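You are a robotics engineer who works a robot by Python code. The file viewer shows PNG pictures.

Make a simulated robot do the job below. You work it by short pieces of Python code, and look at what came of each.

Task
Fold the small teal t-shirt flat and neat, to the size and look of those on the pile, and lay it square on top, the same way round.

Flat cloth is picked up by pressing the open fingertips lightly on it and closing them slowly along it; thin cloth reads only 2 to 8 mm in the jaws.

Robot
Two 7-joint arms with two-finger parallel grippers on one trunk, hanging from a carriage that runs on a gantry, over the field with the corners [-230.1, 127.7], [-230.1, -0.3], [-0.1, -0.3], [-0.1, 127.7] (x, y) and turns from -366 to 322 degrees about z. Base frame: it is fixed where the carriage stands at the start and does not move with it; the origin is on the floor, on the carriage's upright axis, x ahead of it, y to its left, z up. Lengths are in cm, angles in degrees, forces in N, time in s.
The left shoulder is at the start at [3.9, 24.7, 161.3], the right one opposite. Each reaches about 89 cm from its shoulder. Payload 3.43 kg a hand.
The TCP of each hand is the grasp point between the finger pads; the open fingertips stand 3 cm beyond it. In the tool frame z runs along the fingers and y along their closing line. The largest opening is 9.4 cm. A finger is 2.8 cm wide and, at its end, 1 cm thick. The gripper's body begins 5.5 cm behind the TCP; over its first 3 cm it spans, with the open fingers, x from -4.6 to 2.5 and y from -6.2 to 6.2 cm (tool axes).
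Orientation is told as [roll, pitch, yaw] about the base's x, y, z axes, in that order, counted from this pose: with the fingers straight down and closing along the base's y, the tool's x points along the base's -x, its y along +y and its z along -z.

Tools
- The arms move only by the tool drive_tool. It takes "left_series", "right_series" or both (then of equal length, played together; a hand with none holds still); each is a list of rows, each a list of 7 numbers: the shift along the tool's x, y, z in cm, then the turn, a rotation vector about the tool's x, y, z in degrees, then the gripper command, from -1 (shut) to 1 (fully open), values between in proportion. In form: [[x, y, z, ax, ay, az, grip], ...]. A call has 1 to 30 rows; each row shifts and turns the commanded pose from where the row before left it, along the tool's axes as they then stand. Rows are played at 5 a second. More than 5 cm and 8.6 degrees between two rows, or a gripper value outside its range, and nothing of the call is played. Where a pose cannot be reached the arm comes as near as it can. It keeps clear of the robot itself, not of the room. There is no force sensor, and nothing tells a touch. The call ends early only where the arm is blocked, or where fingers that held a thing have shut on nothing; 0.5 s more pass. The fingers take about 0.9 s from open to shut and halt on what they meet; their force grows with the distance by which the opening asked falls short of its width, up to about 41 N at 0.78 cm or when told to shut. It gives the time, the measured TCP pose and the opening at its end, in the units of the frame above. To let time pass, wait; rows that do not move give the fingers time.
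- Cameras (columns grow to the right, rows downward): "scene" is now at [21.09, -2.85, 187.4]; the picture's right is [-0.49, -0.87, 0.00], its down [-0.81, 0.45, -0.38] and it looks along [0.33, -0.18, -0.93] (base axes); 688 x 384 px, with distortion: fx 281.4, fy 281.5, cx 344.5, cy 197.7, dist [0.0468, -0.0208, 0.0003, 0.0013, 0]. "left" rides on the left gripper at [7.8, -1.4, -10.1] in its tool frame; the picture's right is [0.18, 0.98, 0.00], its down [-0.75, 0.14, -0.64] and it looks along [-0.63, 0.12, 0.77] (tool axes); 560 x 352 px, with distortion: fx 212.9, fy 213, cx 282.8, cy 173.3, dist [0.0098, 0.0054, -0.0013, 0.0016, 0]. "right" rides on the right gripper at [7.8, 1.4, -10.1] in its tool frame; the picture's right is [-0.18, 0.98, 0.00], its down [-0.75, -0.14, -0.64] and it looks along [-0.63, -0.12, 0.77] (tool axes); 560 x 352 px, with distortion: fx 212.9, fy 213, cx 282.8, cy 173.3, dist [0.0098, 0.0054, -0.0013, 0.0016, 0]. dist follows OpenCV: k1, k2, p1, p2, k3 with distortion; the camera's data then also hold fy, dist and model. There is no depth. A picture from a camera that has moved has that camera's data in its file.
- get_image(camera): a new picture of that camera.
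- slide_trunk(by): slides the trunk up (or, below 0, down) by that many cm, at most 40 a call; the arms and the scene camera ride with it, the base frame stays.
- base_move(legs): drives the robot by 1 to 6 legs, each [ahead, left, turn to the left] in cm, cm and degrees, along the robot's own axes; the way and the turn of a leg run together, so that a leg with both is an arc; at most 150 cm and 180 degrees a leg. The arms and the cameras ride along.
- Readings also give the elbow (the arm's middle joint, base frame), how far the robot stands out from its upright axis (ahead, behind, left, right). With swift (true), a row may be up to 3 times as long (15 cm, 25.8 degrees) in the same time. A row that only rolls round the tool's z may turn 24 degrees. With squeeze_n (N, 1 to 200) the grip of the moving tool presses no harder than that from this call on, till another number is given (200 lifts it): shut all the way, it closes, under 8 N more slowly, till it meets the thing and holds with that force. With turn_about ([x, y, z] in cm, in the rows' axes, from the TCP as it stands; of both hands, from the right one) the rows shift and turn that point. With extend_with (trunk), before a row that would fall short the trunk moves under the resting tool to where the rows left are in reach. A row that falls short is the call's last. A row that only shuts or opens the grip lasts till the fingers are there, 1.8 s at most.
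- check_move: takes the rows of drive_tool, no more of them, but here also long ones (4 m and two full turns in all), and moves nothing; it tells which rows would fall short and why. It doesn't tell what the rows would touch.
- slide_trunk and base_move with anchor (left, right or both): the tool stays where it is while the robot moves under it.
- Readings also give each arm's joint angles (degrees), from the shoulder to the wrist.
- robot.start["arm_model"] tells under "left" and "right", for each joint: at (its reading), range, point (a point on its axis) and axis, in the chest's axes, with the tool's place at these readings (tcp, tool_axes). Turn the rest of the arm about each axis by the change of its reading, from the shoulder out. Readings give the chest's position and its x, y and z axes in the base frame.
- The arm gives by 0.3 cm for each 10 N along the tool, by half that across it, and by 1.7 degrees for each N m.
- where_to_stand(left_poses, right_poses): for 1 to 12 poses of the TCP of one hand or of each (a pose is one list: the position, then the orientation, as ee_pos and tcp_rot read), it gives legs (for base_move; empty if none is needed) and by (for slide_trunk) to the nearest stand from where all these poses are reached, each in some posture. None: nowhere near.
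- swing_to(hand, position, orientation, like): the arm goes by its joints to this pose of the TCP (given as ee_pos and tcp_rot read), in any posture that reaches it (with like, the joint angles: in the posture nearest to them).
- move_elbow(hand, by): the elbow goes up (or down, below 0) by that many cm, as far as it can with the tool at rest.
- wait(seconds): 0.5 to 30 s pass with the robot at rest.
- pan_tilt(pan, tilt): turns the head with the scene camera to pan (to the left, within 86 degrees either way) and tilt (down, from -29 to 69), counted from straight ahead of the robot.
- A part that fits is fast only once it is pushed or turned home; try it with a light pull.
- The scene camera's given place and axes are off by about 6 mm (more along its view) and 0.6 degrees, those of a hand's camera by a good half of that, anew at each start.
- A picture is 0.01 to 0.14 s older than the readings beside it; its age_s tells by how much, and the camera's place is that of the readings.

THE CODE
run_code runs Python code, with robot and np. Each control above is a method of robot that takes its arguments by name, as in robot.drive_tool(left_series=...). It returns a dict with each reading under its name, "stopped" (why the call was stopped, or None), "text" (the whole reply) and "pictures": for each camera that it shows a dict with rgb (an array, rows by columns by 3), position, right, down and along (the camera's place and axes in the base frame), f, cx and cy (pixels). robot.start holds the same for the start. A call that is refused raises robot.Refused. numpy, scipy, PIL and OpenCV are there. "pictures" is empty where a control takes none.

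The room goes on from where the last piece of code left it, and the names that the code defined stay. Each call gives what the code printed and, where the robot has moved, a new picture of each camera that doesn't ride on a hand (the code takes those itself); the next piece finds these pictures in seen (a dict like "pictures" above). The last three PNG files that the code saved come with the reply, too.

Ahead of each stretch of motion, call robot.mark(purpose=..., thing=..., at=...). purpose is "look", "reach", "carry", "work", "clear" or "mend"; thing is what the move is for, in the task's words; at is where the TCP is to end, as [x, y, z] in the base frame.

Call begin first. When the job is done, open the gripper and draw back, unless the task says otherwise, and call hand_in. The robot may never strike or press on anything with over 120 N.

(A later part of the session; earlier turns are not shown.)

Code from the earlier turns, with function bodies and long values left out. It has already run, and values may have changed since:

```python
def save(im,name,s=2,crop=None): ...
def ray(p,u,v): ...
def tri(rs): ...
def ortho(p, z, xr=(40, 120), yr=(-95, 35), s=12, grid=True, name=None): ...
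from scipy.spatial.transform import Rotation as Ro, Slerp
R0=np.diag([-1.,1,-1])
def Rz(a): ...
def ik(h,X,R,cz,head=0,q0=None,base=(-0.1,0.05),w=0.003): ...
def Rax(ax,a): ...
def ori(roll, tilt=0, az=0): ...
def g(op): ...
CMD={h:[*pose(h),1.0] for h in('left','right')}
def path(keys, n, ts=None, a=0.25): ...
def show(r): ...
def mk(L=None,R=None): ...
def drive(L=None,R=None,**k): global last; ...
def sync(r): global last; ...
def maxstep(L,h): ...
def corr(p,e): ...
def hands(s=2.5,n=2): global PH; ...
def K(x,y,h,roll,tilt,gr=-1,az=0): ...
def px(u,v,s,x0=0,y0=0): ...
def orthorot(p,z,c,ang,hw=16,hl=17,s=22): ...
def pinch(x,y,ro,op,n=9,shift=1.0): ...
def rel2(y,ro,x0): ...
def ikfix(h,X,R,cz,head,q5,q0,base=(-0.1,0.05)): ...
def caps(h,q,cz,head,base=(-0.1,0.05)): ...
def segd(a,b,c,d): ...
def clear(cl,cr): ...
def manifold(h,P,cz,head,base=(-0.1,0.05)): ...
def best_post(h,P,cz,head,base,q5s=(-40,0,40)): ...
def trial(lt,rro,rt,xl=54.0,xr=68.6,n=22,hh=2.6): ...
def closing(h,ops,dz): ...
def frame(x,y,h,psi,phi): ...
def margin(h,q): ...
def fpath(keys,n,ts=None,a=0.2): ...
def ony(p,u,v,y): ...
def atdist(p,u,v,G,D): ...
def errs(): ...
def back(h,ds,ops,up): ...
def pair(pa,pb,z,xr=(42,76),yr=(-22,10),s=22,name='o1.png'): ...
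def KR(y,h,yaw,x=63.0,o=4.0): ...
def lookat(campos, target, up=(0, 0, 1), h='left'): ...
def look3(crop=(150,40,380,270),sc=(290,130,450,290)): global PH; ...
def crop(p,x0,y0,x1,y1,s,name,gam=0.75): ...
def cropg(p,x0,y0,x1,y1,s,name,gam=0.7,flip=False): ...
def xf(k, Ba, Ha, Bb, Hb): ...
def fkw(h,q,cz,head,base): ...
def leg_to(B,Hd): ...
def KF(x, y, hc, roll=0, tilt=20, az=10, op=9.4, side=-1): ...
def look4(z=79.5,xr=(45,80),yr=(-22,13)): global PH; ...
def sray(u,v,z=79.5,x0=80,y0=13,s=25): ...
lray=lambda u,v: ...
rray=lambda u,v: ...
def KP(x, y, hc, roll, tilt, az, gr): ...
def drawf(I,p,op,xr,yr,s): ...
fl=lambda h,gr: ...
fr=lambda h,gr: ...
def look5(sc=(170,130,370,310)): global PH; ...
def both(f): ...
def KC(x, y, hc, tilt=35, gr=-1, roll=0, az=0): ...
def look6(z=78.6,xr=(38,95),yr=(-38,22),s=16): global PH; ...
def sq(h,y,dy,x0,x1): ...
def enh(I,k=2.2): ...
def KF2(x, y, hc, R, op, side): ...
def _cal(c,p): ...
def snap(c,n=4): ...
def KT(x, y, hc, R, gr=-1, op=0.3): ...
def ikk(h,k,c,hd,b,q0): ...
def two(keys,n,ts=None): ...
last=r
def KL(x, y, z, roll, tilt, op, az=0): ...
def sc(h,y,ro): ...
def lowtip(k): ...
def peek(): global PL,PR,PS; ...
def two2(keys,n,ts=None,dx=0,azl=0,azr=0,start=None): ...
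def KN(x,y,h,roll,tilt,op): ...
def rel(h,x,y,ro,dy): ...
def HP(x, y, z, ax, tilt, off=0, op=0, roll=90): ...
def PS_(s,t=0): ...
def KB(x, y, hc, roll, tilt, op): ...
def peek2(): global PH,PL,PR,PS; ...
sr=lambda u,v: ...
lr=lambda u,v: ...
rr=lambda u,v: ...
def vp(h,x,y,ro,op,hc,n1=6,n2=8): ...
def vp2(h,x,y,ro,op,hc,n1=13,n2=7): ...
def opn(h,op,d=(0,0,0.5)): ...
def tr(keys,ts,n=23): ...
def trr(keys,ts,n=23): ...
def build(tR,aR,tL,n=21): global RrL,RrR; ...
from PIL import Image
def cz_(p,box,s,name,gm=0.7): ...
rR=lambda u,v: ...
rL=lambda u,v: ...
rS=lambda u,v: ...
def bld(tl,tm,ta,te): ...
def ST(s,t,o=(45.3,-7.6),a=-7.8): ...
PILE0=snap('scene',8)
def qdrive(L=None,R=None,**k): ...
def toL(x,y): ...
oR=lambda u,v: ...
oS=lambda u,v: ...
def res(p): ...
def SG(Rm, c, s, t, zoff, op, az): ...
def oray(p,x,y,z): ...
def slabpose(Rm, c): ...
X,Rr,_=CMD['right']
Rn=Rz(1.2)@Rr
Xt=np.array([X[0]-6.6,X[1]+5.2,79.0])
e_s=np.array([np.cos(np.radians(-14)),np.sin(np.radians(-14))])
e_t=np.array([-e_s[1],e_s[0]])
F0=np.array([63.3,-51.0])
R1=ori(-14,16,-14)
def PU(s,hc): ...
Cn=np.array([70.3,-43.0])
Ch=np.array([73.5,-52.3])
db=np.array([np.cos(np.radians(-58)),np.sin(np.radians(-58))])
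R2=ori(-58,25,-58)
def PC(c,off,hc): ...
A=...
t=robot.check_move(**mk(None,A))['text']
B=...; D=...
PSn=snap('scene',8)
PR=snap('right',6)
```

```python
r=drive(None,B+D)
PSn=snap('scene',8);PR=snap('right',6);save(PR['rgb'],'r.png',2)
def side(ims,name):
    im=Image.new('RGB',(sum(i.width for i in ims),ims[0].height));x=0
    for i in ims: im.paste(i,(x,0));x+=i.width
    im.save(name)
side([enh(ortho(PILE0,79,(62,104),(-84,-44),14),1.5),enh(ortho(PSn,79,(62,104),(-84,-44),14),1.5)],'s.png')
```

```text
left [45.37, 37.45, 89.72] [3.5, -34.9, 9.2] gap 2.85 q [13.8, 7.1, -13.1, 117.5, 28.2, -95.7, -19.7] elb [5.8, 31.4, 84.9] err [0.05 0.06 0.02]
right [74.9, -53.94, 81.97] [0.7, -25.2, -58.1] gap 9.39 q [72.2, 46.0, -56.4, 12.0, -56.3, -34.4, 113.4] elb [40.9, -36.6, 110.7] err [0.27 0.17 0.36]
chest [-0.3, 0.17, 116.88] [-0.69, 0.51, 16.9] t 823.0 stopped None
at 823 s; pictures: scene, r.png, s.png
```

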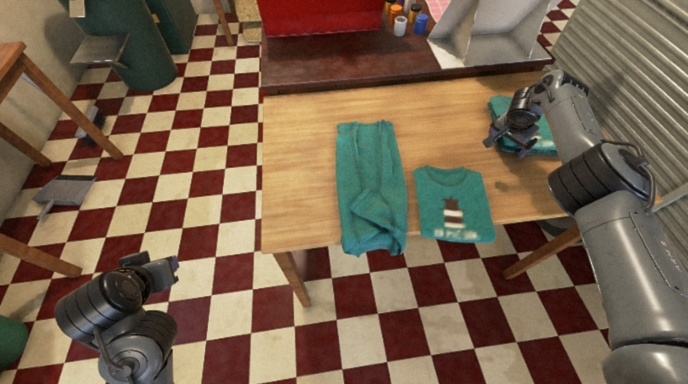

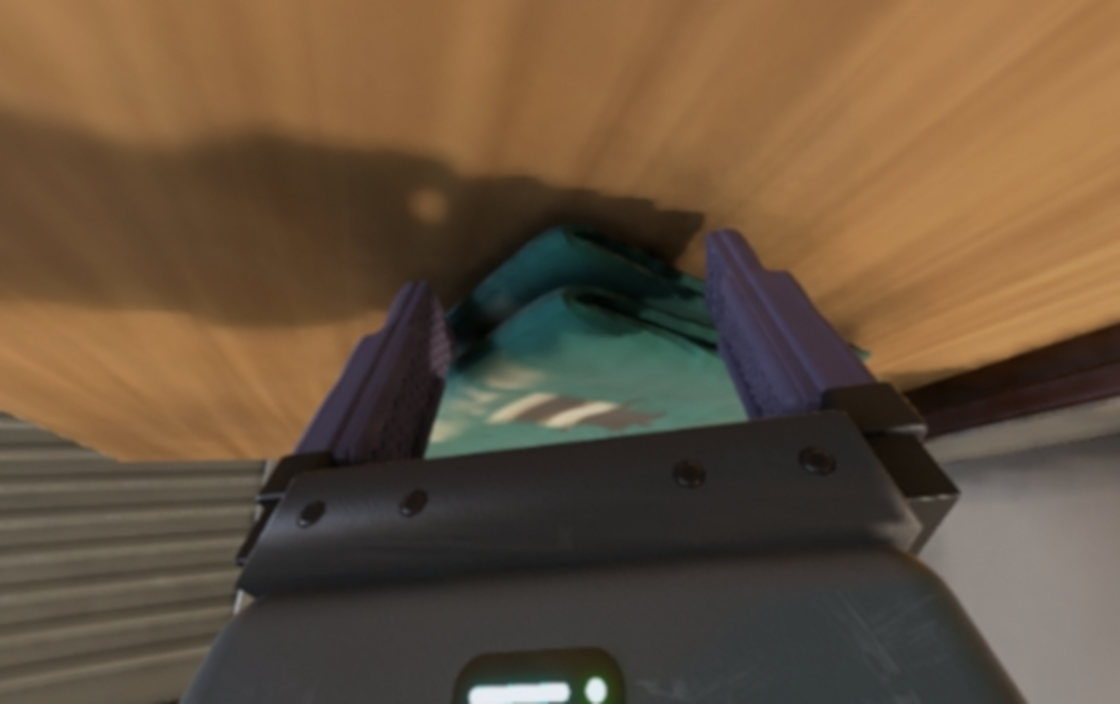

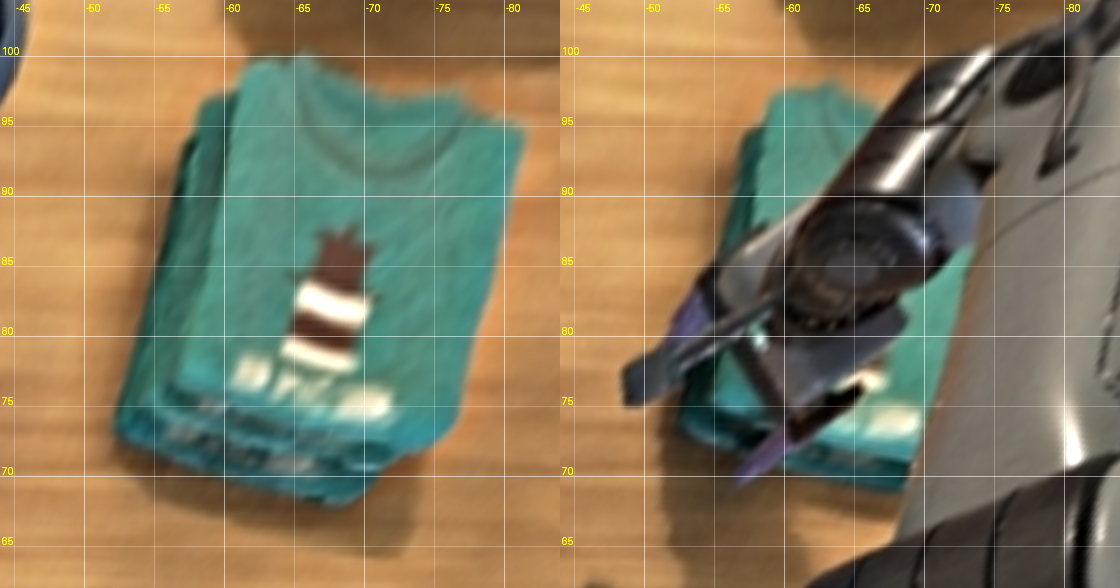

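```python
SC=np.array([57.9,-31.0]);SA=-12.5
def SP(s,t=0): return SC+Rz(SA)[:2,:2]@np.array([s,t])
def TW(x,y,z,ax,tilt,half=6.3,op=0.6,spl=10,gr=None):
    out=[]
    for sg,ro in((1,-90),(-1,90)):
        p=np.array([x,y])+sg*half*Rz(ax)[:2,1]
        k=HP(p[0],p[1],z,ax,tilt,-sg*spl,op,ro);out.append((k[0],k[1],k[2] if gr is None else gr))
    return out
keys=dict(pre=TW(44,-7.2,75,-5,90,op=6),clamp=TW(49.7,-7.6,78.2,-5,90),k1=TW(54,-8.3,88,-6,68),k3=TW(74,-11,114,-7,50),k4=TW(*SP(15.5),114,SA,50),k5=TW(*SP(-5),110,SA,45),k6=TW(*SP(-14),101,SA,45),k7=TW(*SP(0),91,SA,32),k8=TW(*SP(8),83,SA,22))
for H,cz,bx in((-22,120,-0.5),(-22,126,-0.5),(-18,124,-0.5)):
    print('---',H,cz)
    for i,h in enumerate(('left','right')):
        q=np.array([0,5,0,100,0,0,-85 if i else -85.])
        row=[]
        for nm,k in keys.items():
            q,e,a=ik(h,k[i][0],k[i][1],cz,H,q,base=(bx,0.1));row.append(f'{nm} {e:.1f}/{a:.0f} {q.round().astype(int).tolist()}')
        print(h,*row,sep='\n   ')
```

```text
--- -22 120
left
   pre 0.0/0 [-35, -8, -15, 107, 15, 19, -100]
   clamp 0.0/0 [-27, -8, -12, 104, 14, 14, -99]
   k1 0.0/0 [-18, -14, -12, 126, 22, -37, -111]
   k3 0.0/0 [50, 4, -10, 95, 24, -95, -94]
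   k4 0.0/0 [67, -15, -20, 59, 23, -77, -83]
   k5 0.0/0 [53, 1, -47, 104, 27, -108, -62]
   k6 0.0/0 [48, 11, -65, 118, 27, -108, -44]
   k7 0.0/0 [36, -7, -32, 86, 14, -89, -63]
   k8 0.0/0 [48, -15, -14, 49, 5, -75, -67]
right
   pre 0.0/0 [-20, -1, -27, 97, -2, 10, -100]
   clamp 0.0/0 [-11, -4, -27, 90, -1, 8, -98]
   k1 0.0/0 [-3, -12, -28, 108, 7, -41, -102]
   k3 0.0/0 [64, -22, -12, 61, -14, -76, -69]
   k4 0.0/0 [67, -10, 9, 59, -23, -77, -79]
   k5 0.0/0 [39, -22, 10, 112, -15, -108, -95]
   k6 0.0/0 [16, -22, 5, 130, -4, -104, -107]
   k7 0.0/0 [32, -15, 6, 90, -1, -92, -102]
   k8 0.0/0 [50, -11, 8, 49, 0, -78, -101]
--- -22 126
left
   pre 0.0/0 [-31, -9, -12, 95, 14, 27, -98]
   clamp 0.0/0 [-24, -9, -9, 92, 12, 23, -97]
   k1 0.0/0 [-20, -13, -9, 118, 16, -28, -104]
   k3 0.0/0 [43, 2, -8, 97, 21, -89, -93]
   k4 0.0/0 [60, -14, -21, 61, 23, -72, -82]
   k5 0.0/0 [47, 4, -50, 105, 28, -101, -61]
   k6 0.0/0 [45, 14, -71, 116, 30, -100, -41]
   k7 0.0/0 [32, -6, -32, 82, 9, -81, -59]
   k8 0.0/0 [48, -14, -15, 40, 0, -66, -61]
right
   pre 0.0/0 [-16, -2, -26, 84, -3, 19, -100]
   clamp 0.0/0 [-8, -4, -26, 77, -1, 17, -98]
   k1 0.0/0 [-4, -10, -26, 100, 4, -32, -99]
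   k3 0.0/0 [56, -22, -14, 64, -5, -72, -78]
   k4 0.0/0 [60, -11, 8, 62, -17, -73, -87]
   k5 0.0/0 [31, -22, 10, 113, -15, -101, -97]
   k6 0.0/0 [7, -22, 3, 128, 5, -94, -117]
   k7 0.0/0 [28, -16, 6, 87, 8, -84, -113]
   k8 0.0/0 [50, -12, 11, 39, 6, -69, -108]
--- -18 124
left
   pre 0.0/0 [-31, -8, -15, 98, 13, 23, -99]
   clamp 0.0/0 [-23, -8, -12, 94, 11, 19, -99]
   k1 0.0/0 [-17, -14, -12, 118, 17, -31, -108]
   k3 0.0/0 [47, -1, -11, 92, 22, -89, -94]
   k4 0.0/0 [65, -19, -20, 53, 22, -70, -83]
   k5 0.0/0 [49, -2, -50, 101, 28, -101, -63]
   k6 0.0/0 [46, 9, -70, 114, 31, -101, -46]
   k7 0.0/0 [34, -10, -34, 79, 11, -82, -62]
   k8 0.0/0 [53, -19, -15, 33, 1, -64, -63]
right
   pre 0.0/0 [-20, -1, -23, 91, -1, 16, -99]
   clamp 0.0/0 [-11, -4, -23, 84, -1, 14, -98]
   k1 0.0/0 [-6, -10, -24, 106, 5, -35, -100]
   k3 0.0/0 [56, -22, -11, 69, 9, -76, -92]
   k4 0.0/0 [59, -12, 13, 68, -1, -79, -103]
   k5 0.0/0 [32, -17, 8, 117, -3, -105, -103]
   k6 0.0/0 [9, -22, 8, 132, 1, -98, -114]
   k7 0.0/0 [27, -14, 9, 92, 4, -88, -109]
   k8 0.0/0 [46, -9, 11, 52, 4, -76, -106]
at 823 s; pictures: none, as the robot has not moved
```

```python
A=path([CMD['right'],KT(72.5,-51,3.5,ori(-55,26,-52),g(8.5),8.5),KT(64,-44,13,ori(-35,32,-35),g(6),6)],8,ts=[0,0.35,1])
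robot.mark(purpose='reach',thing='shoulders of the small teal t-shirt',at=[46.7,-14,79])
print(robot.check_move(**mk(None,A))['text'][:200]);r=qdrive(None,A)
r=robot.slide_trunk(by=9);sync(r)
kR=HP(44,-19,94,-5,70,10,6,90)
q,e,a=ik('right',kR[0],kR[1],125.9,17,[0,5,0,100,0,0,-85.],base=(-0.4,0.1));print(q.round(),e)
def rpy(Rm): return Ro.from_matrix(Rm@R0.T).as_euler('xyz',degrees=True)
print(rpy(CMD['right'][1]),last['right_tcp_rot'],kR[0],rpy(kR[1]))
```

```text
every row is in reach
[-40. -22.  18. 143. -16. -27. -88.] 2.128226142097553
[ -0.2 -31.9 -35. ] [-0.2, -31.9, -35.0] [ 42.21106739 -19.36642313  97.82955013] [-70.28025359  -3.40486732  94.40804349]
at 827 s; pictures: scene
```

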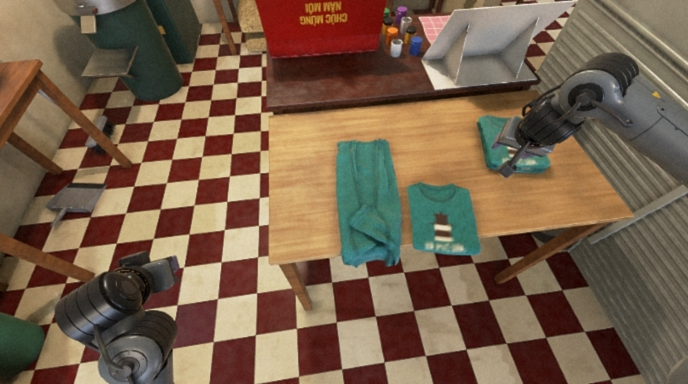

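```python
kR=HP(57,-24,92,-5,55,10,6,90)
q,e,a=ik('right',kR[0],kR[1],125.9,17,[0,5,0,100,0,-50,-85.],base=(-0.4,0.1));print(q.round(),e)
r=robot.swing_to(hand='right',position=[float(v) for v in kR[0]],orientation=[float(v) for v in rpy(kR[1])],like=[float(v) for v in q]);sync(r);show(r)
rb=robot.base_move(legs=[leg_to((-0.6,0.2),-22)],anchor='right');sync(rb);show(rb);print(rb.get('cut short'))
r=robot.pan_tilt(pan=5,tilt=62);sync(r)
look6(78.6,(38,96),(-48,10),16)
```

```text
[ -9.   5.  30. 128. -44. -58. -48.] 0.004436633867083377
left [45.28, 37.42, 98.68] [3.5, -34.9, 9.2] gap 2.85 q [13.9, 7.1, -13.0, 117.5, 28.1, -95.8, -19.7] elb [5.8, 31.4, 93.9] err [0. 0. 0.]
right [56.32, -24.5, 96.2] [-55.2, -5.6, 93.4] gap 5.89 q [-20.1, 39.2, 15.1, 128.5, -29.5, -52.1, -20.3] elb [11.3, -45.1, 100.7] err [0. 0. 0.]
chest [-0.37, 0.14, 125.86] [-0.69, 0.51, 16.9] t 831.1 stopped None
left [58.68, 0.42, 98.68] [3.5, -34.9, -29.7] gap 2.85 q [13.8, 7.0, -13.0, 117.5, 28.1, -95.7, -19.7] elb [24.1, 20.5, 93.9] err [0. 0. 0.]
right [56.31, -24.42, 96.19] [-55.6, -5.7, 93.0] gap 5.89 q [27.3, 14.1, -33.1, 97.9, -27.6, -52.4, -40.5] elb [8.1, -37.0, 97.6] err [0. 0. 0.]
chest [-0.25, 0.06, 125.92] [0.05, -0.02, -21.9] t 837.2 stopped None
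None
at 839 s; pictures: scene, l.png, r.png, s.png
```

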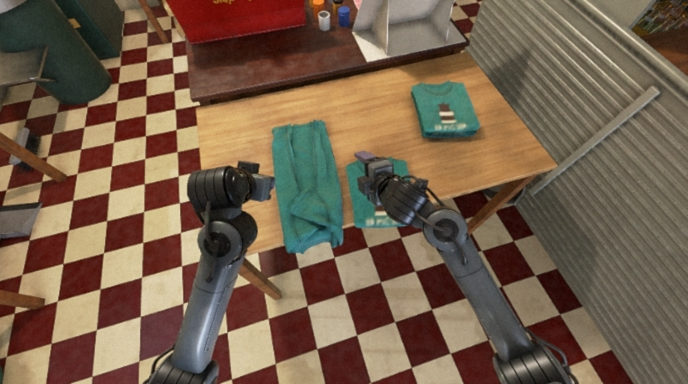

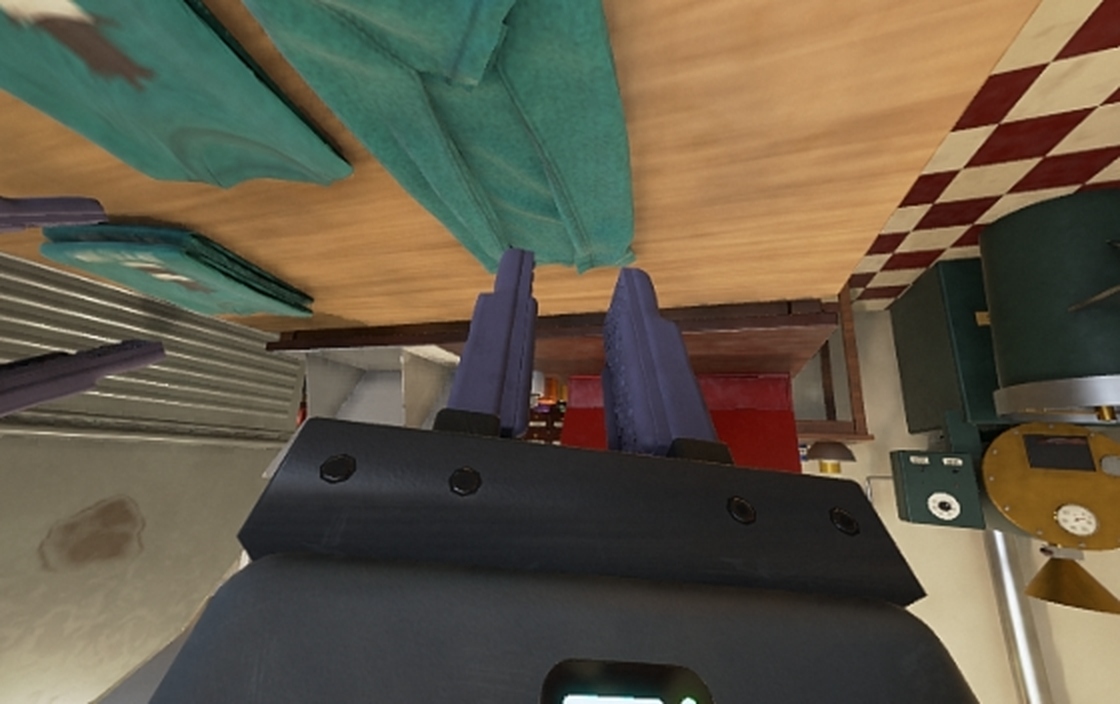

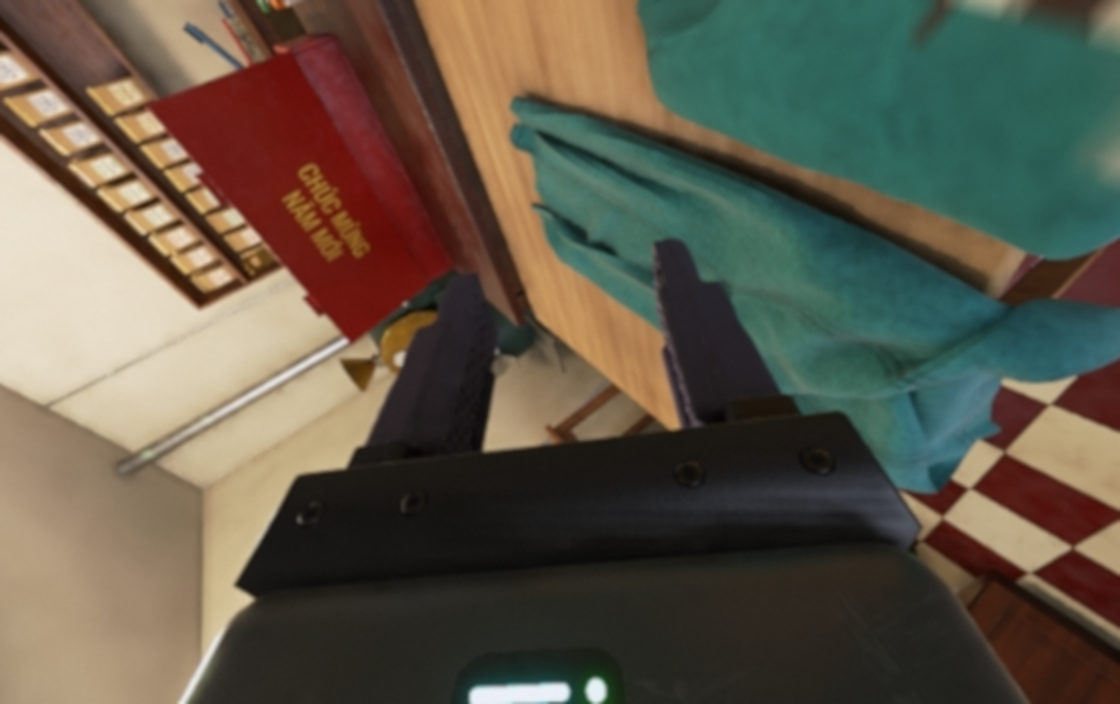

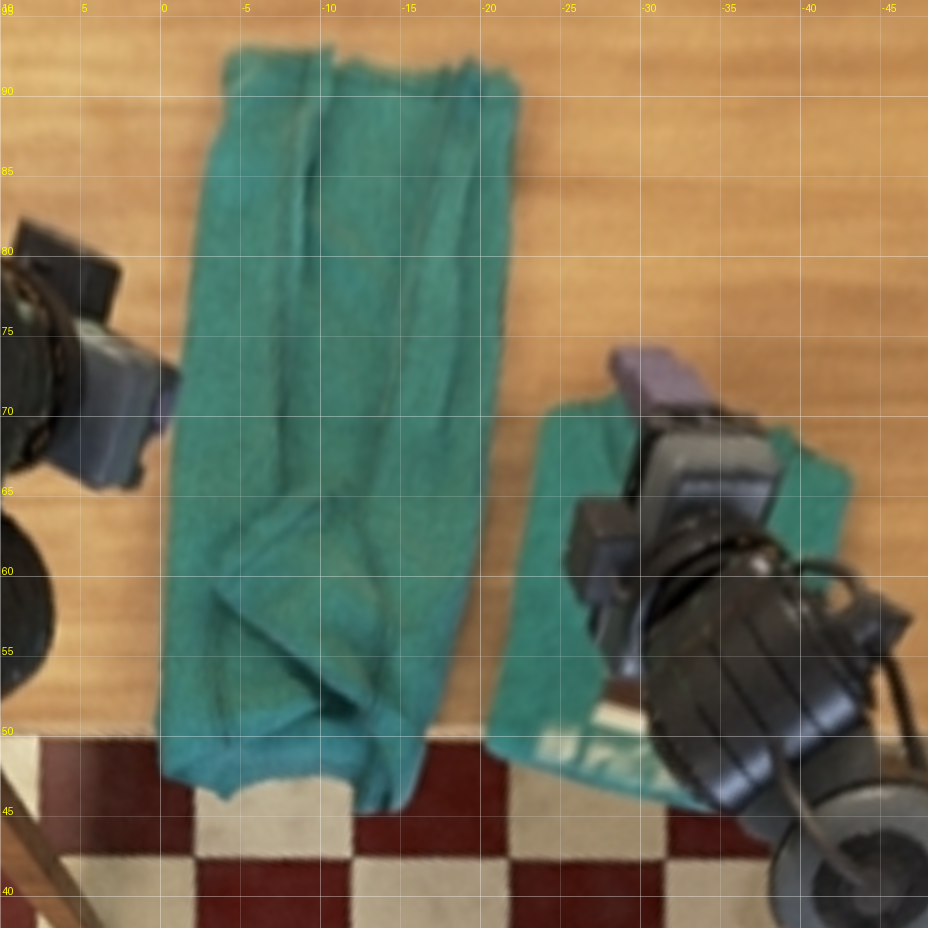

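```python
pl,pr=TW(42.5,-7.4,74.2,-5,92,half=6.4,op=7.5)
L_=path([CMD['left'],K(48,1,13,-60,60,g(5),-20),HP(42,-0.5,80,-5,84,-10,7.5,-90),pl],20,ts=[0,0.4,0.8,1])
R_=path([CMD['right'],HP(47,-17,88,-5,70,10,7,90),HP(42,-14.3,80,-5,86,10,7.5,90),pr],20,ts=[0,0.4,0.8,1])
print(maxstep(L_,'left'),maxstep(R_,'right'));t=robot.check_move(**mk(L_,R_))['text'];print(t[:500])
if 'every row' in t and maxstep(L_,'left')[1]<8.6:
    robot.mark(purpose='reach',thing='shoulders of the small teal t-shirt',at=[46.7,-14,79])
    r=drive(L_,R_)
    PL=snap('left',6);PR=snap('right',6);PSn=snap('scene',8)
    def rot(p,k,name):
        a=np.rot90(np.asarray(p['rgb']).astype(float),k);a=(np.clip(a/255,0,1)**0.65*255).astype(np.uint8)
        Image.fromarray(a).resize((a.shape[1]*2,a.shape[0]*2),Image.BICUBIC).save(name)
    rot(PL,1,'l.png');rot(PR,-1,'r.png');enh(ortho(PSn,78,(36,66),(-26,10),26),1.6).save('s.png')
```

```text
(np.float64(2.39), np.float64(8.21)) (np.float64(2.24), np.float64(2.48))
every row is in reach
left [40.01, -0.18, 77.84] [92.1, 0.2, -105.3] gap 7.56 q [-11.9, 17.4, -57.7, 86.2, 69.1, 12.6, -67.5] elb [10.7, 30.4, 93.1] err [-0.02  0.06 -0.  ]
right [38.85, -14.06, 77.84] [-91.9, 0.3, 95.1] gap 7.41 q [2.0, 17.5, -67.2, 81.9, 42.3, 14.1, -68.2] elb [-6.4, -32.1, 92.8] err [ 0.02 -0.03 -0.  ]
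chest [-0.25, 0.04, 125.88] [0.05, -0.02, -21.9] t 843.4 stopped None
at 843 s; pictures: scene, l.png, r.png, s.png
```

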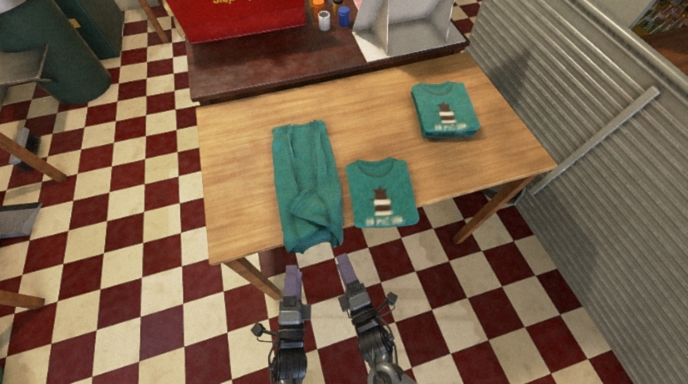

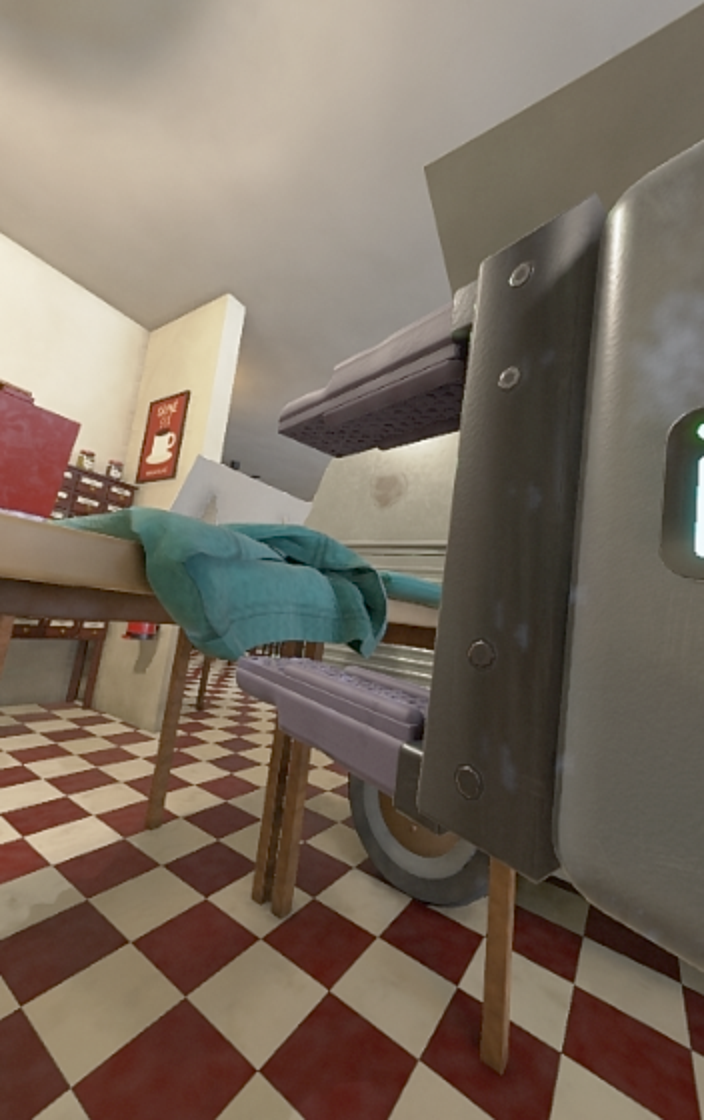

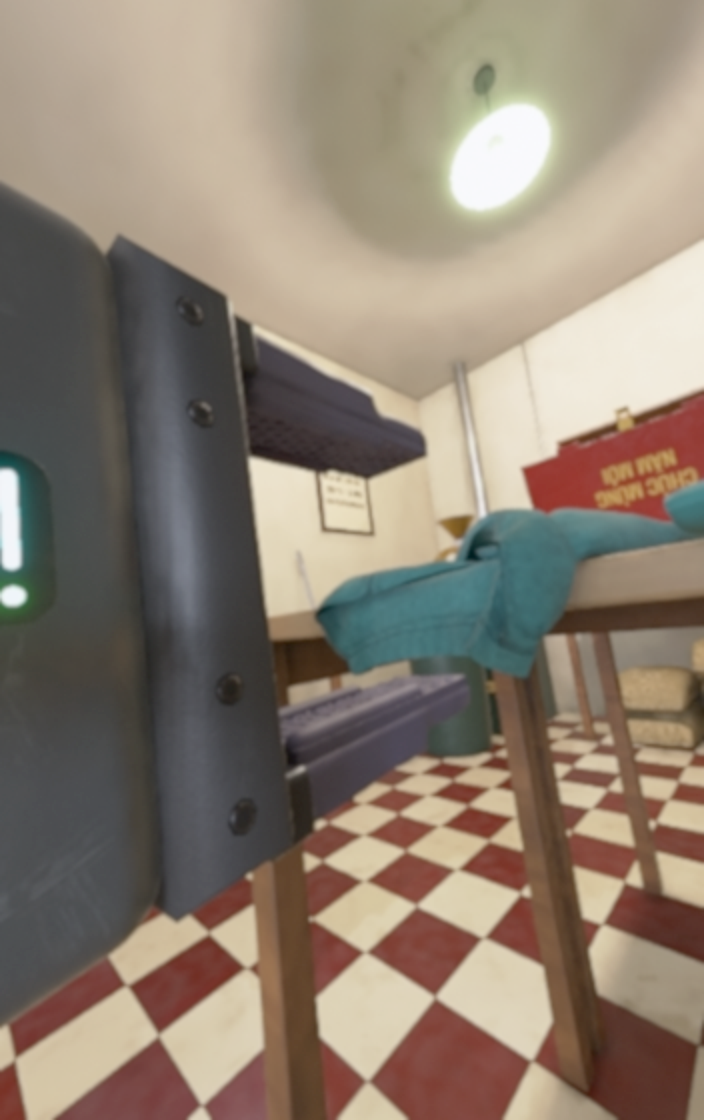

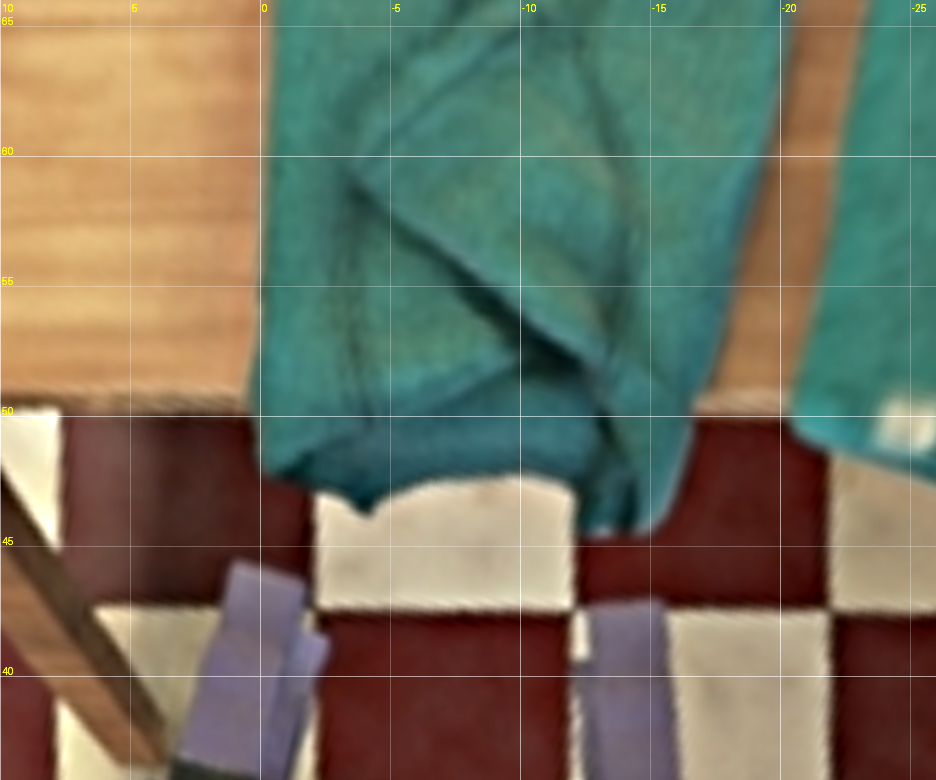

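```python
aL=lambda u,v:ray(PL,559-v/2,u/2);aR=lambda u,v:ray(PR,v/2,351-u/2)
print('Lneck',tri([aL(236,660),aR(356,672)]),tri([aL(236,660),oray(PSn,46.2,-4.1,78)]))
print('Rneck',tri([aL(367,656),aR(525,674)]),tri([aR(525,674),oray(PSn,45.5,-12.6,78)]))
print('Lfoldtop',tri([aL(197,585),oray(PSn,47.8,-0.8,78)]),'Rloop',tri([aL(386,600),aR(505,560)]),tri([aR(500,540),oray(PSn,45.5,-14.6,78)]))
for u,v in((145,545),(150,580),(172,620),(200,650),(197,580),(170,530),(135,508)):
    o,d=aL(u,v);print('L',(u,v),[(o+d*(y-o[1])/d[1]).round(1).tolist() for y in(0,-2)])
for u,v in((578,560),(565,600),(545,640),(500,545),(520,510),(470,530),(492,610)):
    o,d=aR(u,v);print('R',(u,v),[(o+d*(y-o[1])/d[1]).round(1).tolist() for y in(-16,-14)])
print('table edge',[tri([aL(u,v),oray(PSn,50.1,y,78)])[0].round(1) for u,v,y in((140,540,0.5),)])
```

```text
Lneck (array([47.82482257, -3.79037747, 73.27993518]), [0.01, 0.01]) (array([47.81075568, -3.8332453 , 73.27553717]), [0.04, 0.04])
Rneck (array([ 47.36867195, -14.57091475,  73.28586066]), [0.1, 0.1]) (array([ 47.54437065, -13.61854188,  72.94567757]), [0.8, 0.8])
Lfoldtop (array([48.12393961, -0.91590642, 76.4971836 ]), [0.32, 0.32]) Rloop (array([ 46.54399392, -14.95489826,  77.59606591]), [0.44, 0.44]) (array([ 45.4704789 , -14.92329877,  78.68190796]), [0.42, 0.42])
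L (145, 545) [[50.4, 0.0, 77.9], [53.9, -2.0, 78.3]]
L (150, 580) [[49.5, 0.0, 76.4], [52.8, -2.0, 76.5]]
L (172, 620) [[47.5, 0.0, 74.9], [50.5, -2.0, 74.7]]
L (200, 650) [[45.6, 0.0, 74.1], [48.2, -2.0, 73.7]]
L (197, 580) [[46.4, 0.0, 76.5], [49.1, -2.0, 76.7]]
L (170, 530) [[48.7, 0.0, 78.5], [51.9, -2.0, 79.0]]
L (135, 508) [[51.7, 0.0, 79.6], [55.5, -2.0, 80.4]]
R (578, 560) [[52.2, -16.0, 78.0], [58.7, -14.0, 78.5]]
R (565, 600) [[49.4, -16.0, 76.1], [55.2, -14.0, 76.1]]
R (545, 640) [[46.5, -16.0, 74.6], [51.4, -14.0, 74.2]]
R (500, 545) [[44.1, -16.0, 78.3], [48.3, -14.0, 79.0]]
R (520, 510) [[46.4, -16.0, 79.9], [51.2, -14.0, 81.0]]
R (470, 530) [[42.1, -16.0, 78.7], [45.7, -14.0, 79.5]]
R (492, 610) [[42.7, -16.0, 76.0], [46.5, -14.0, 76.0]]
table edge [array([50.1,  0.5, 78. ])]
at 843 s; pictures: none, as the robot has not moved
```

```python
robot.mark(purpose='reach',thing='shoulders of the small teal t-shirt',at=[47,-14.5,80])
r=robot.slide_trunk(by=-6);sync(r)
def SL_(x,z,tilt,op): return HP(x-0.15,-1.45,z,-4,tilt,-8,op,-90)
def SR_(x,z,tilt,op): return HP(x,-14.5,z,-4,tilt,8,op,90)
ks=[(47.5,69.8,117,9.4),(49.1,71.6,125,9.4),(49.15,75,125,9.4),(49.2,78.3,121,9),(49.9,79.4,108,7)]
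ts=[0,1.3,1.9,2.5,3.1,3.8]
L_=path([CMD['left']]+[SL_(*k) for k in ks],22,ts);R_=path([CMD['right']]+[SR_(*k) for k in ks],22,ts)
print(maxstep(L_,'left'),maxstep(R_,'right'));t=robot.check_move(**mk(L_,R_))['text'];print(t[:500])
def peek2():
    global PL,PR,PSn
    PL=snap('left',6);PR=snap('right',6);PSn=snap('scene',8)
    def rot(p,k,name,box):
        a=np.rot90(np.asarray(p['rgb']).astype(float),k)[box[1]:box[3],box[0]:box[2]];a=(np.clip(a/255,0,1)**0.6*255).astype(np.uint8)
        Image.fromarray(a).resize((a.shape[1]*4,a.shape[0]*4),Image.BICUBIC).save(name)
    rot(PL,1,'l.png',(0,170,260,390));rot(PR,-1,'r.png',(92,170,352,390));enh(ortho(PSn,80,(36,66),(-26,10),26),1.6).save('s.png')
if 'every row' in t and maxstep(L_,'left')[1]<8.6:
    r=drive(L_,R_);peek2()
```

```text
(np.float64(1.43), np.float64(4.15)) (np.float64(1.43), np.float64(4.15))
every row is in reach
left [45.95, -0.73, 81.75] [107.7, 2.7, -101.3] gap 7.07 q [-12.1, 13.7, -44.5, 93.9, 60.6, 24.3, -79.3] elb [10.4, 28.6, 86.81] err [ 0.07  0.03 -0.06]
right [45.88, -14.62, 81.76] [-108.0, 2.4, 93.4] gap 7.11 q [4.3, 10.2, -55.6, 82.2, 34.4, 24.8, -76.3] elb [-3.0, -29.1, 86.4] err [-0.09  0.02 -0.05]
chest [-0.25, 0.06, 119.93] [0.05, -0.02, -21.9] t 850.0 stopped None
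at 850 s; pictures: scene, l.png, r.png, s.png
```

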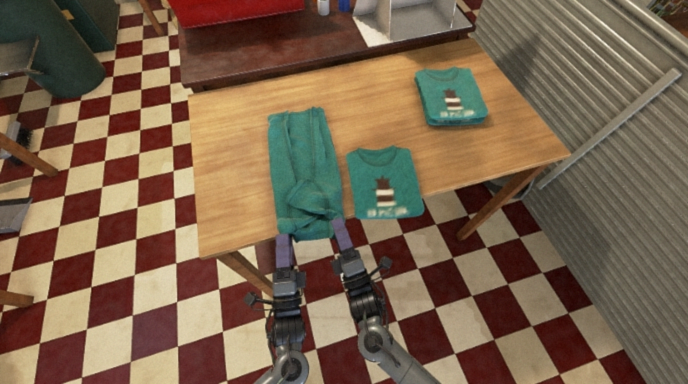

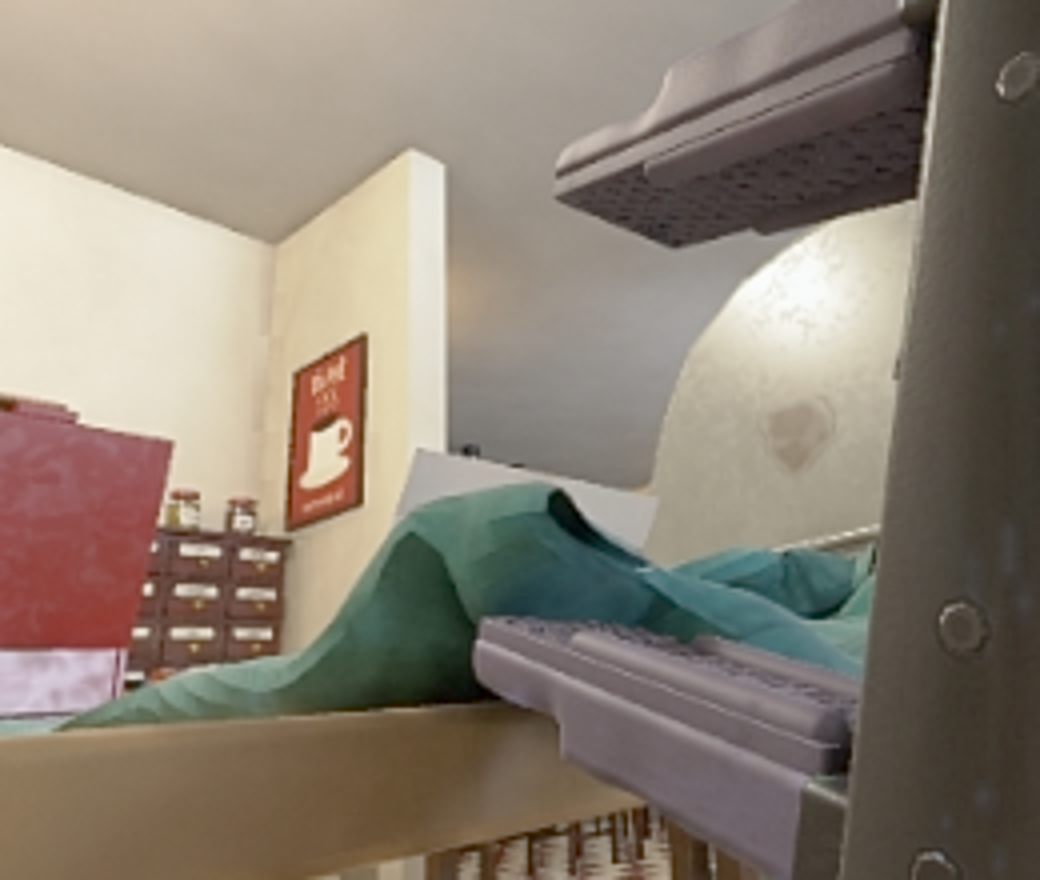

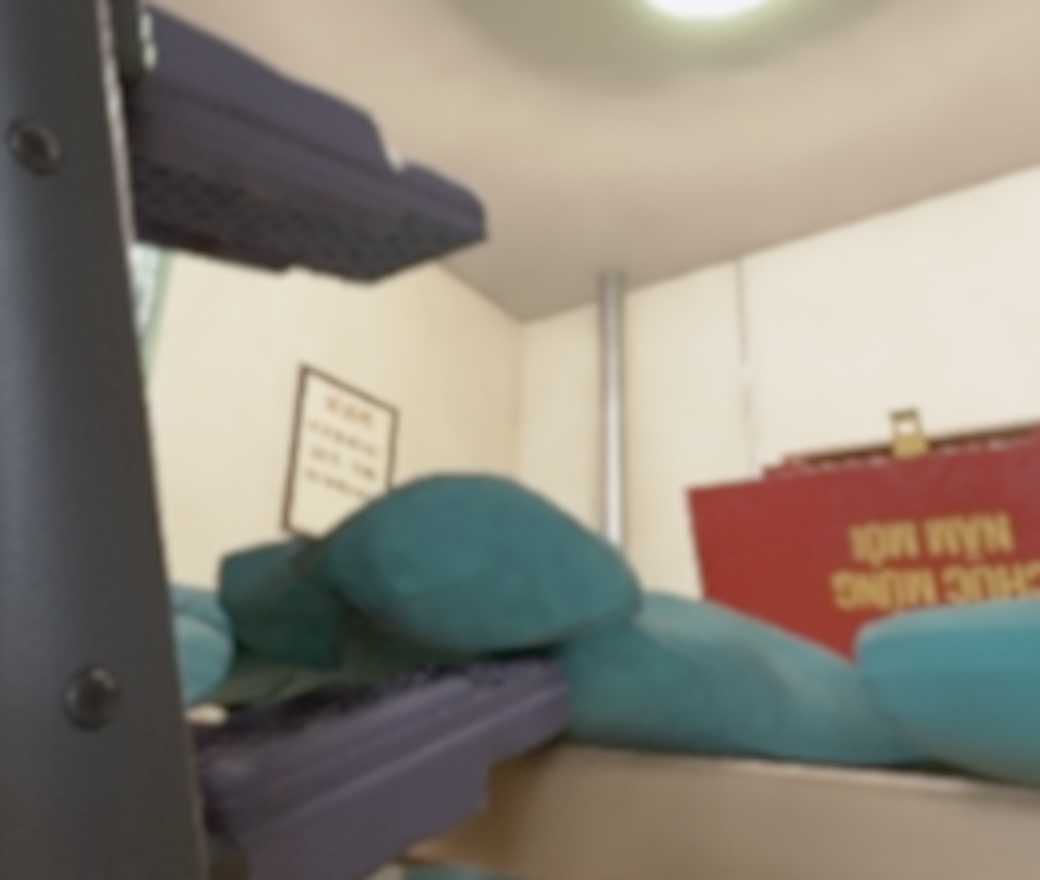

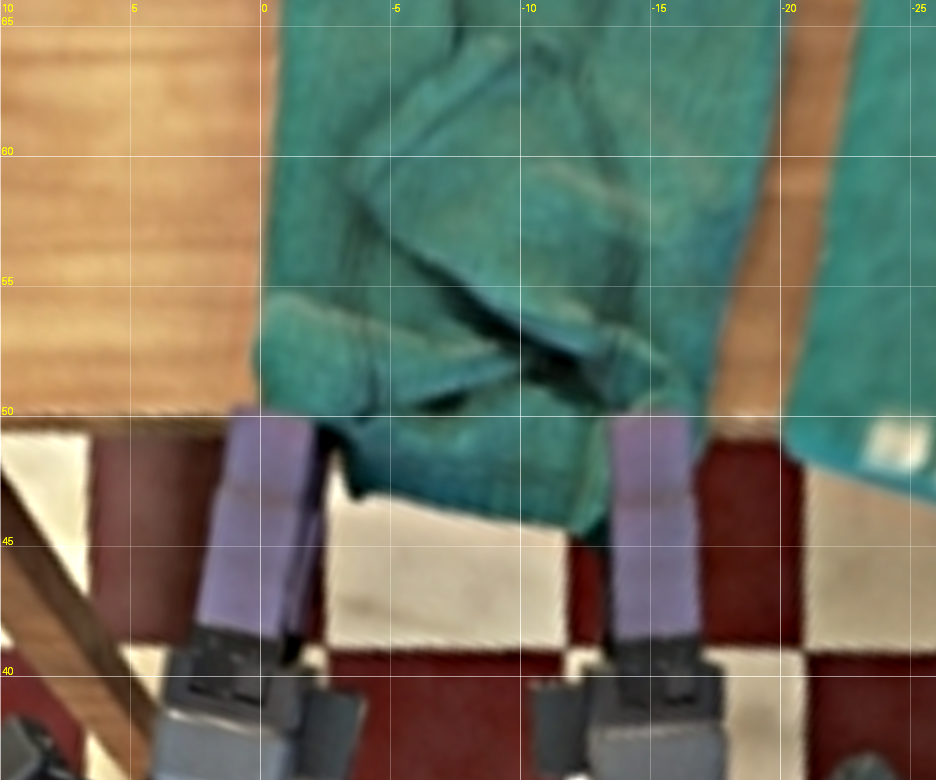

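```python
cL=lambda u,v:ray(PL,559-(170+v/4),u/4)
X,Rr,_=CMD['left']
for nm,(u,v) in dict(corner=(555,487),c2=(552,515),c3=(645,568),edge1=(480,620),arch=(410,535),top=(440,495),e2=(690,635),e3=(850,670),tipnear=(482,620),tipfar=(610,622)).items():
    o,d=cL(u,v);print(nm,[(o+d*(y-o[1])/d[1]).round(1).tolist() for y in(0.3,-1,-2.5,-4)])
tip=X+3*Rr[:,2]-np.sign(Rr[2,1])*Rr[:,1]*3.53
print(tip+1.4*Rr[:,0],tip-1.4*Rr[:,0])
cropg(PL,250,60,400,230,6,'l.png',0.55)
cz_(PSn,(265,190,360,260),11,'s.png',0.6)
```

```text
corner [[47.6, 0.3, 80.9], [49.0, -1.0, 81.4], [50.5, -2.5, 82.0], [52.0, -4.0, 82.6]]
c2 [[47.7, 0.3, 80.5], [49.1, -1.0, 80.9], [50.6, -2.5, 81.4], [52.2, -4.0, 81.9]]
c3 [[46.0, 0.3, 79.4], [47.1, -1.0, 79.7], [48.4, -2.5, 80.0], [49.6, -4.0, 80.3]]
edge1 [[49.4, 0.3, 79.2], [51.0, -1.0, 79.4], [52.8, -2.5, 79.7], [54.7, -4.0, 80.0]]
arch [[51.2, 0.3, 80.9], [53.1, -1.0, 81.4], [55.2, -2.5, 82.0], [57.4, -4.0, 82.5]]
top [[50.4, 0.3, 81.4], [52.1, -1.0, 82.0], [54.1, -2.5, 82.6], [56.1, -4.0, 83.3]]
e2 [[45.4, 0.3, 78.5], [46.4, -1.0, 78.6], [47.5, -2.5, 78.7], [48.7, -4.0, 78.9]]
e3 [[43.3, 0.3, 77.8], [43.9, -1.0, 77.8], [44.7, -2.5, 77.9], [45.5, -4.0, 77.9]]
tipnear [[49.4, 0.3, 79.2], [50.9, -1.0, 79.4], [52.8, -2.5, 79.7], [54.6, -4.0, 80.0]]
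tipfar [[46.7, 0.3, 78.8], [47.9, -1.0, 79.0], [49.3, -2.5, 79.2], [50.7, -4.0, 79.4]]
[50.04081126 -0.08057482 79.4316779 ] [49.47768459 -2.82071854 79.31125871]
at 850 s; pictures: l.png, s.png
```

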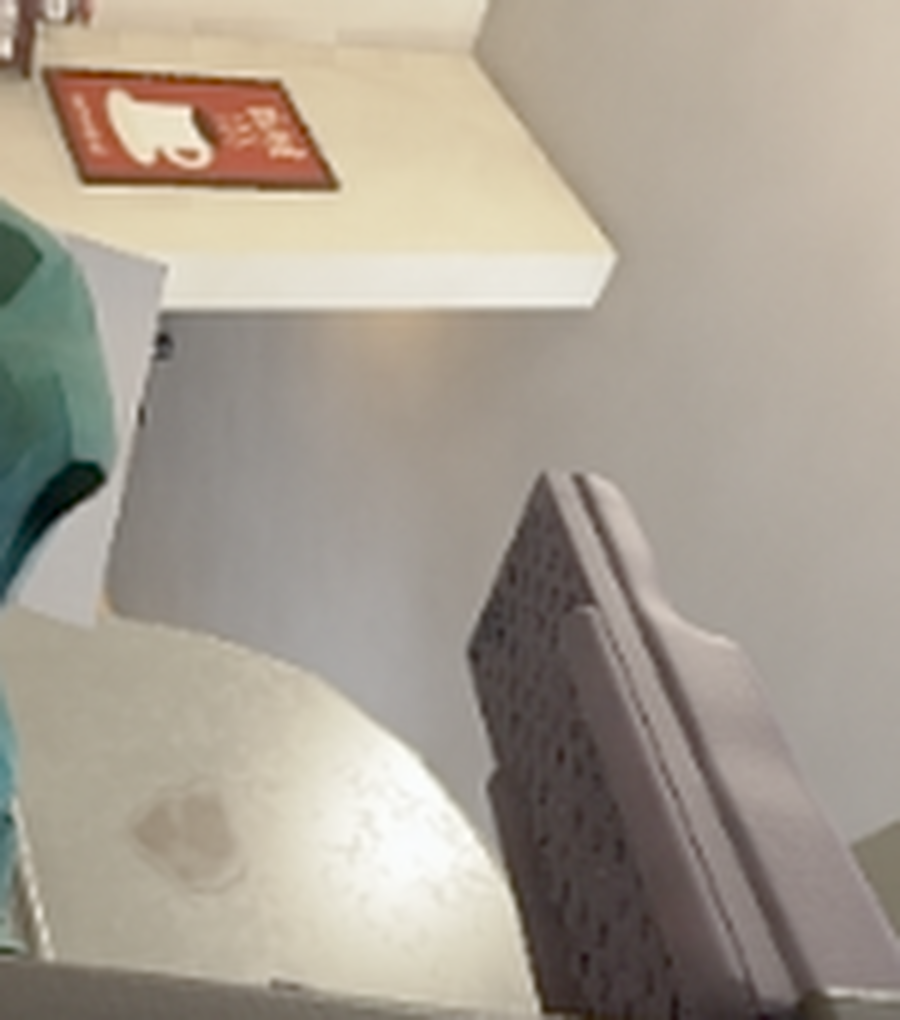

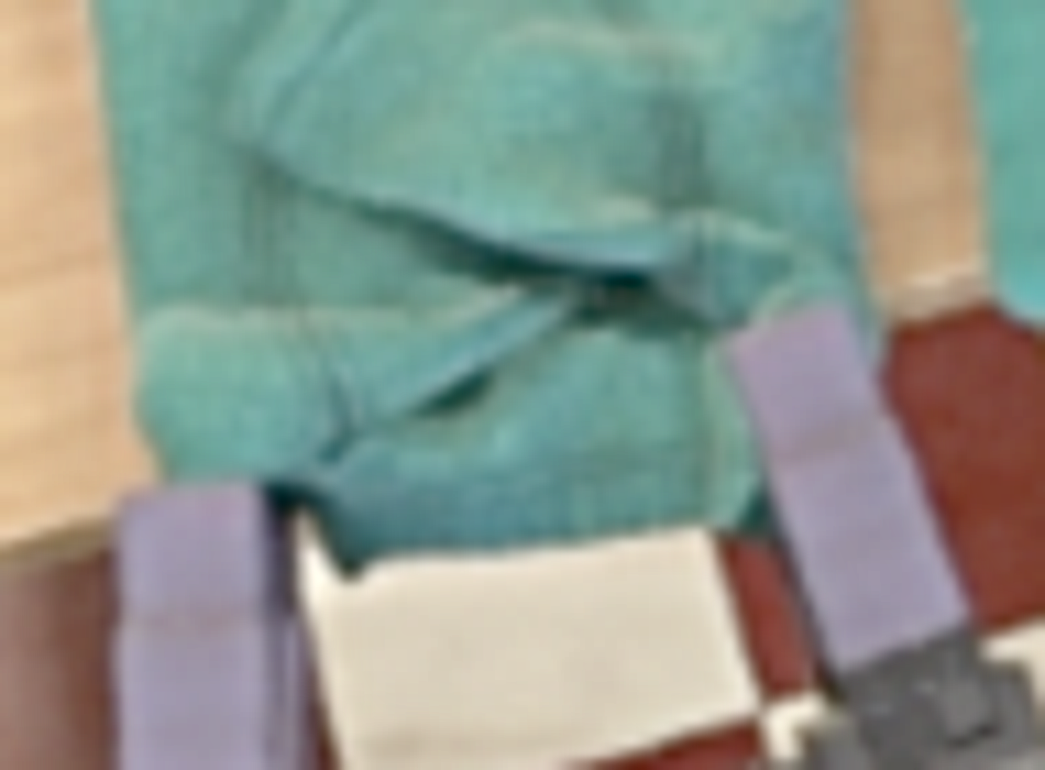

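```python
L_=path([CMD['left'],HP(50.1,-1.4,79.45,-4,80,-8,5.6,-90),HP(50.4,-1.4,79.45,-4,68,-8,4.4,-90)],9,ts=[0,0.65,1])+[HP(50.4,-1.4,79.45,-4,68,-8,o,-90) for o in (3.5,2.7,2.0,1.35)]
R_=path([CMD['right'],HP(50.1,-14.5,79.45,-4,96,8,5.6,90),HP(50.2,-14.5,79.45,-4,90,8,4.4,90)],9,ts=[0,0.65,1])+[HP(50.2,-14.5,79.45,-4,90,8,o,90) for o in (3.5,2.7,2.0,1.35)]
kl=HP(50.4,-1.4,79.45,-4,68,-8,0.6,-90);kr=HP(50.2,-14.5,79.45,-4,90,8,0.8,90)
L_+=[(kl[0],kl[1],-1),(kl[0]+[0,0,0.01],kl[1],-1)];R_+=[(kr[0],kr[1],-1),(kr[0]+[0,0,0.01],kr[1],-1)]
print(maxstep(L_,'left'),maxstep(R_,'right'));t=robot.check_move(**mk(L_,R_))['text'];print(t[:500])
if 'every row' in t and maxstep(L_,'left')[1]<8.6:
    r=drive(L_,R_);peek2()
```

```text
(np.float64(0.47), np.float64(5.94)) (np.float64(0.45), np.float64(2.54))
every row is in reach
left [47.75, -0.8, 80.77] [68.2, -2.9, -101.2] gap 0.53 q [-13.5, 15.4, -39.4, 116.3, 52.9, -27.8, -90.2] elb [10.3, 30.0, 87.1] err [-0.04 -0.   -0.08]
right [47.13, -14.69, 79.75] [-90.2, 0.2, 93.7] gap 0.72 q [4.4, 12.4, -54.7, 90.1, 28.8, 1.6, -77.2] elb [-3.49, -30.3, 86.5] err [-0.08  0.02 -0.11]
chest [-0.27, 0.05, 119.94] [0.05, -0.02, -21.9] t 853.3 stopped None
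at 853 s; pictures: scene, l.png, r.png, s.png
```

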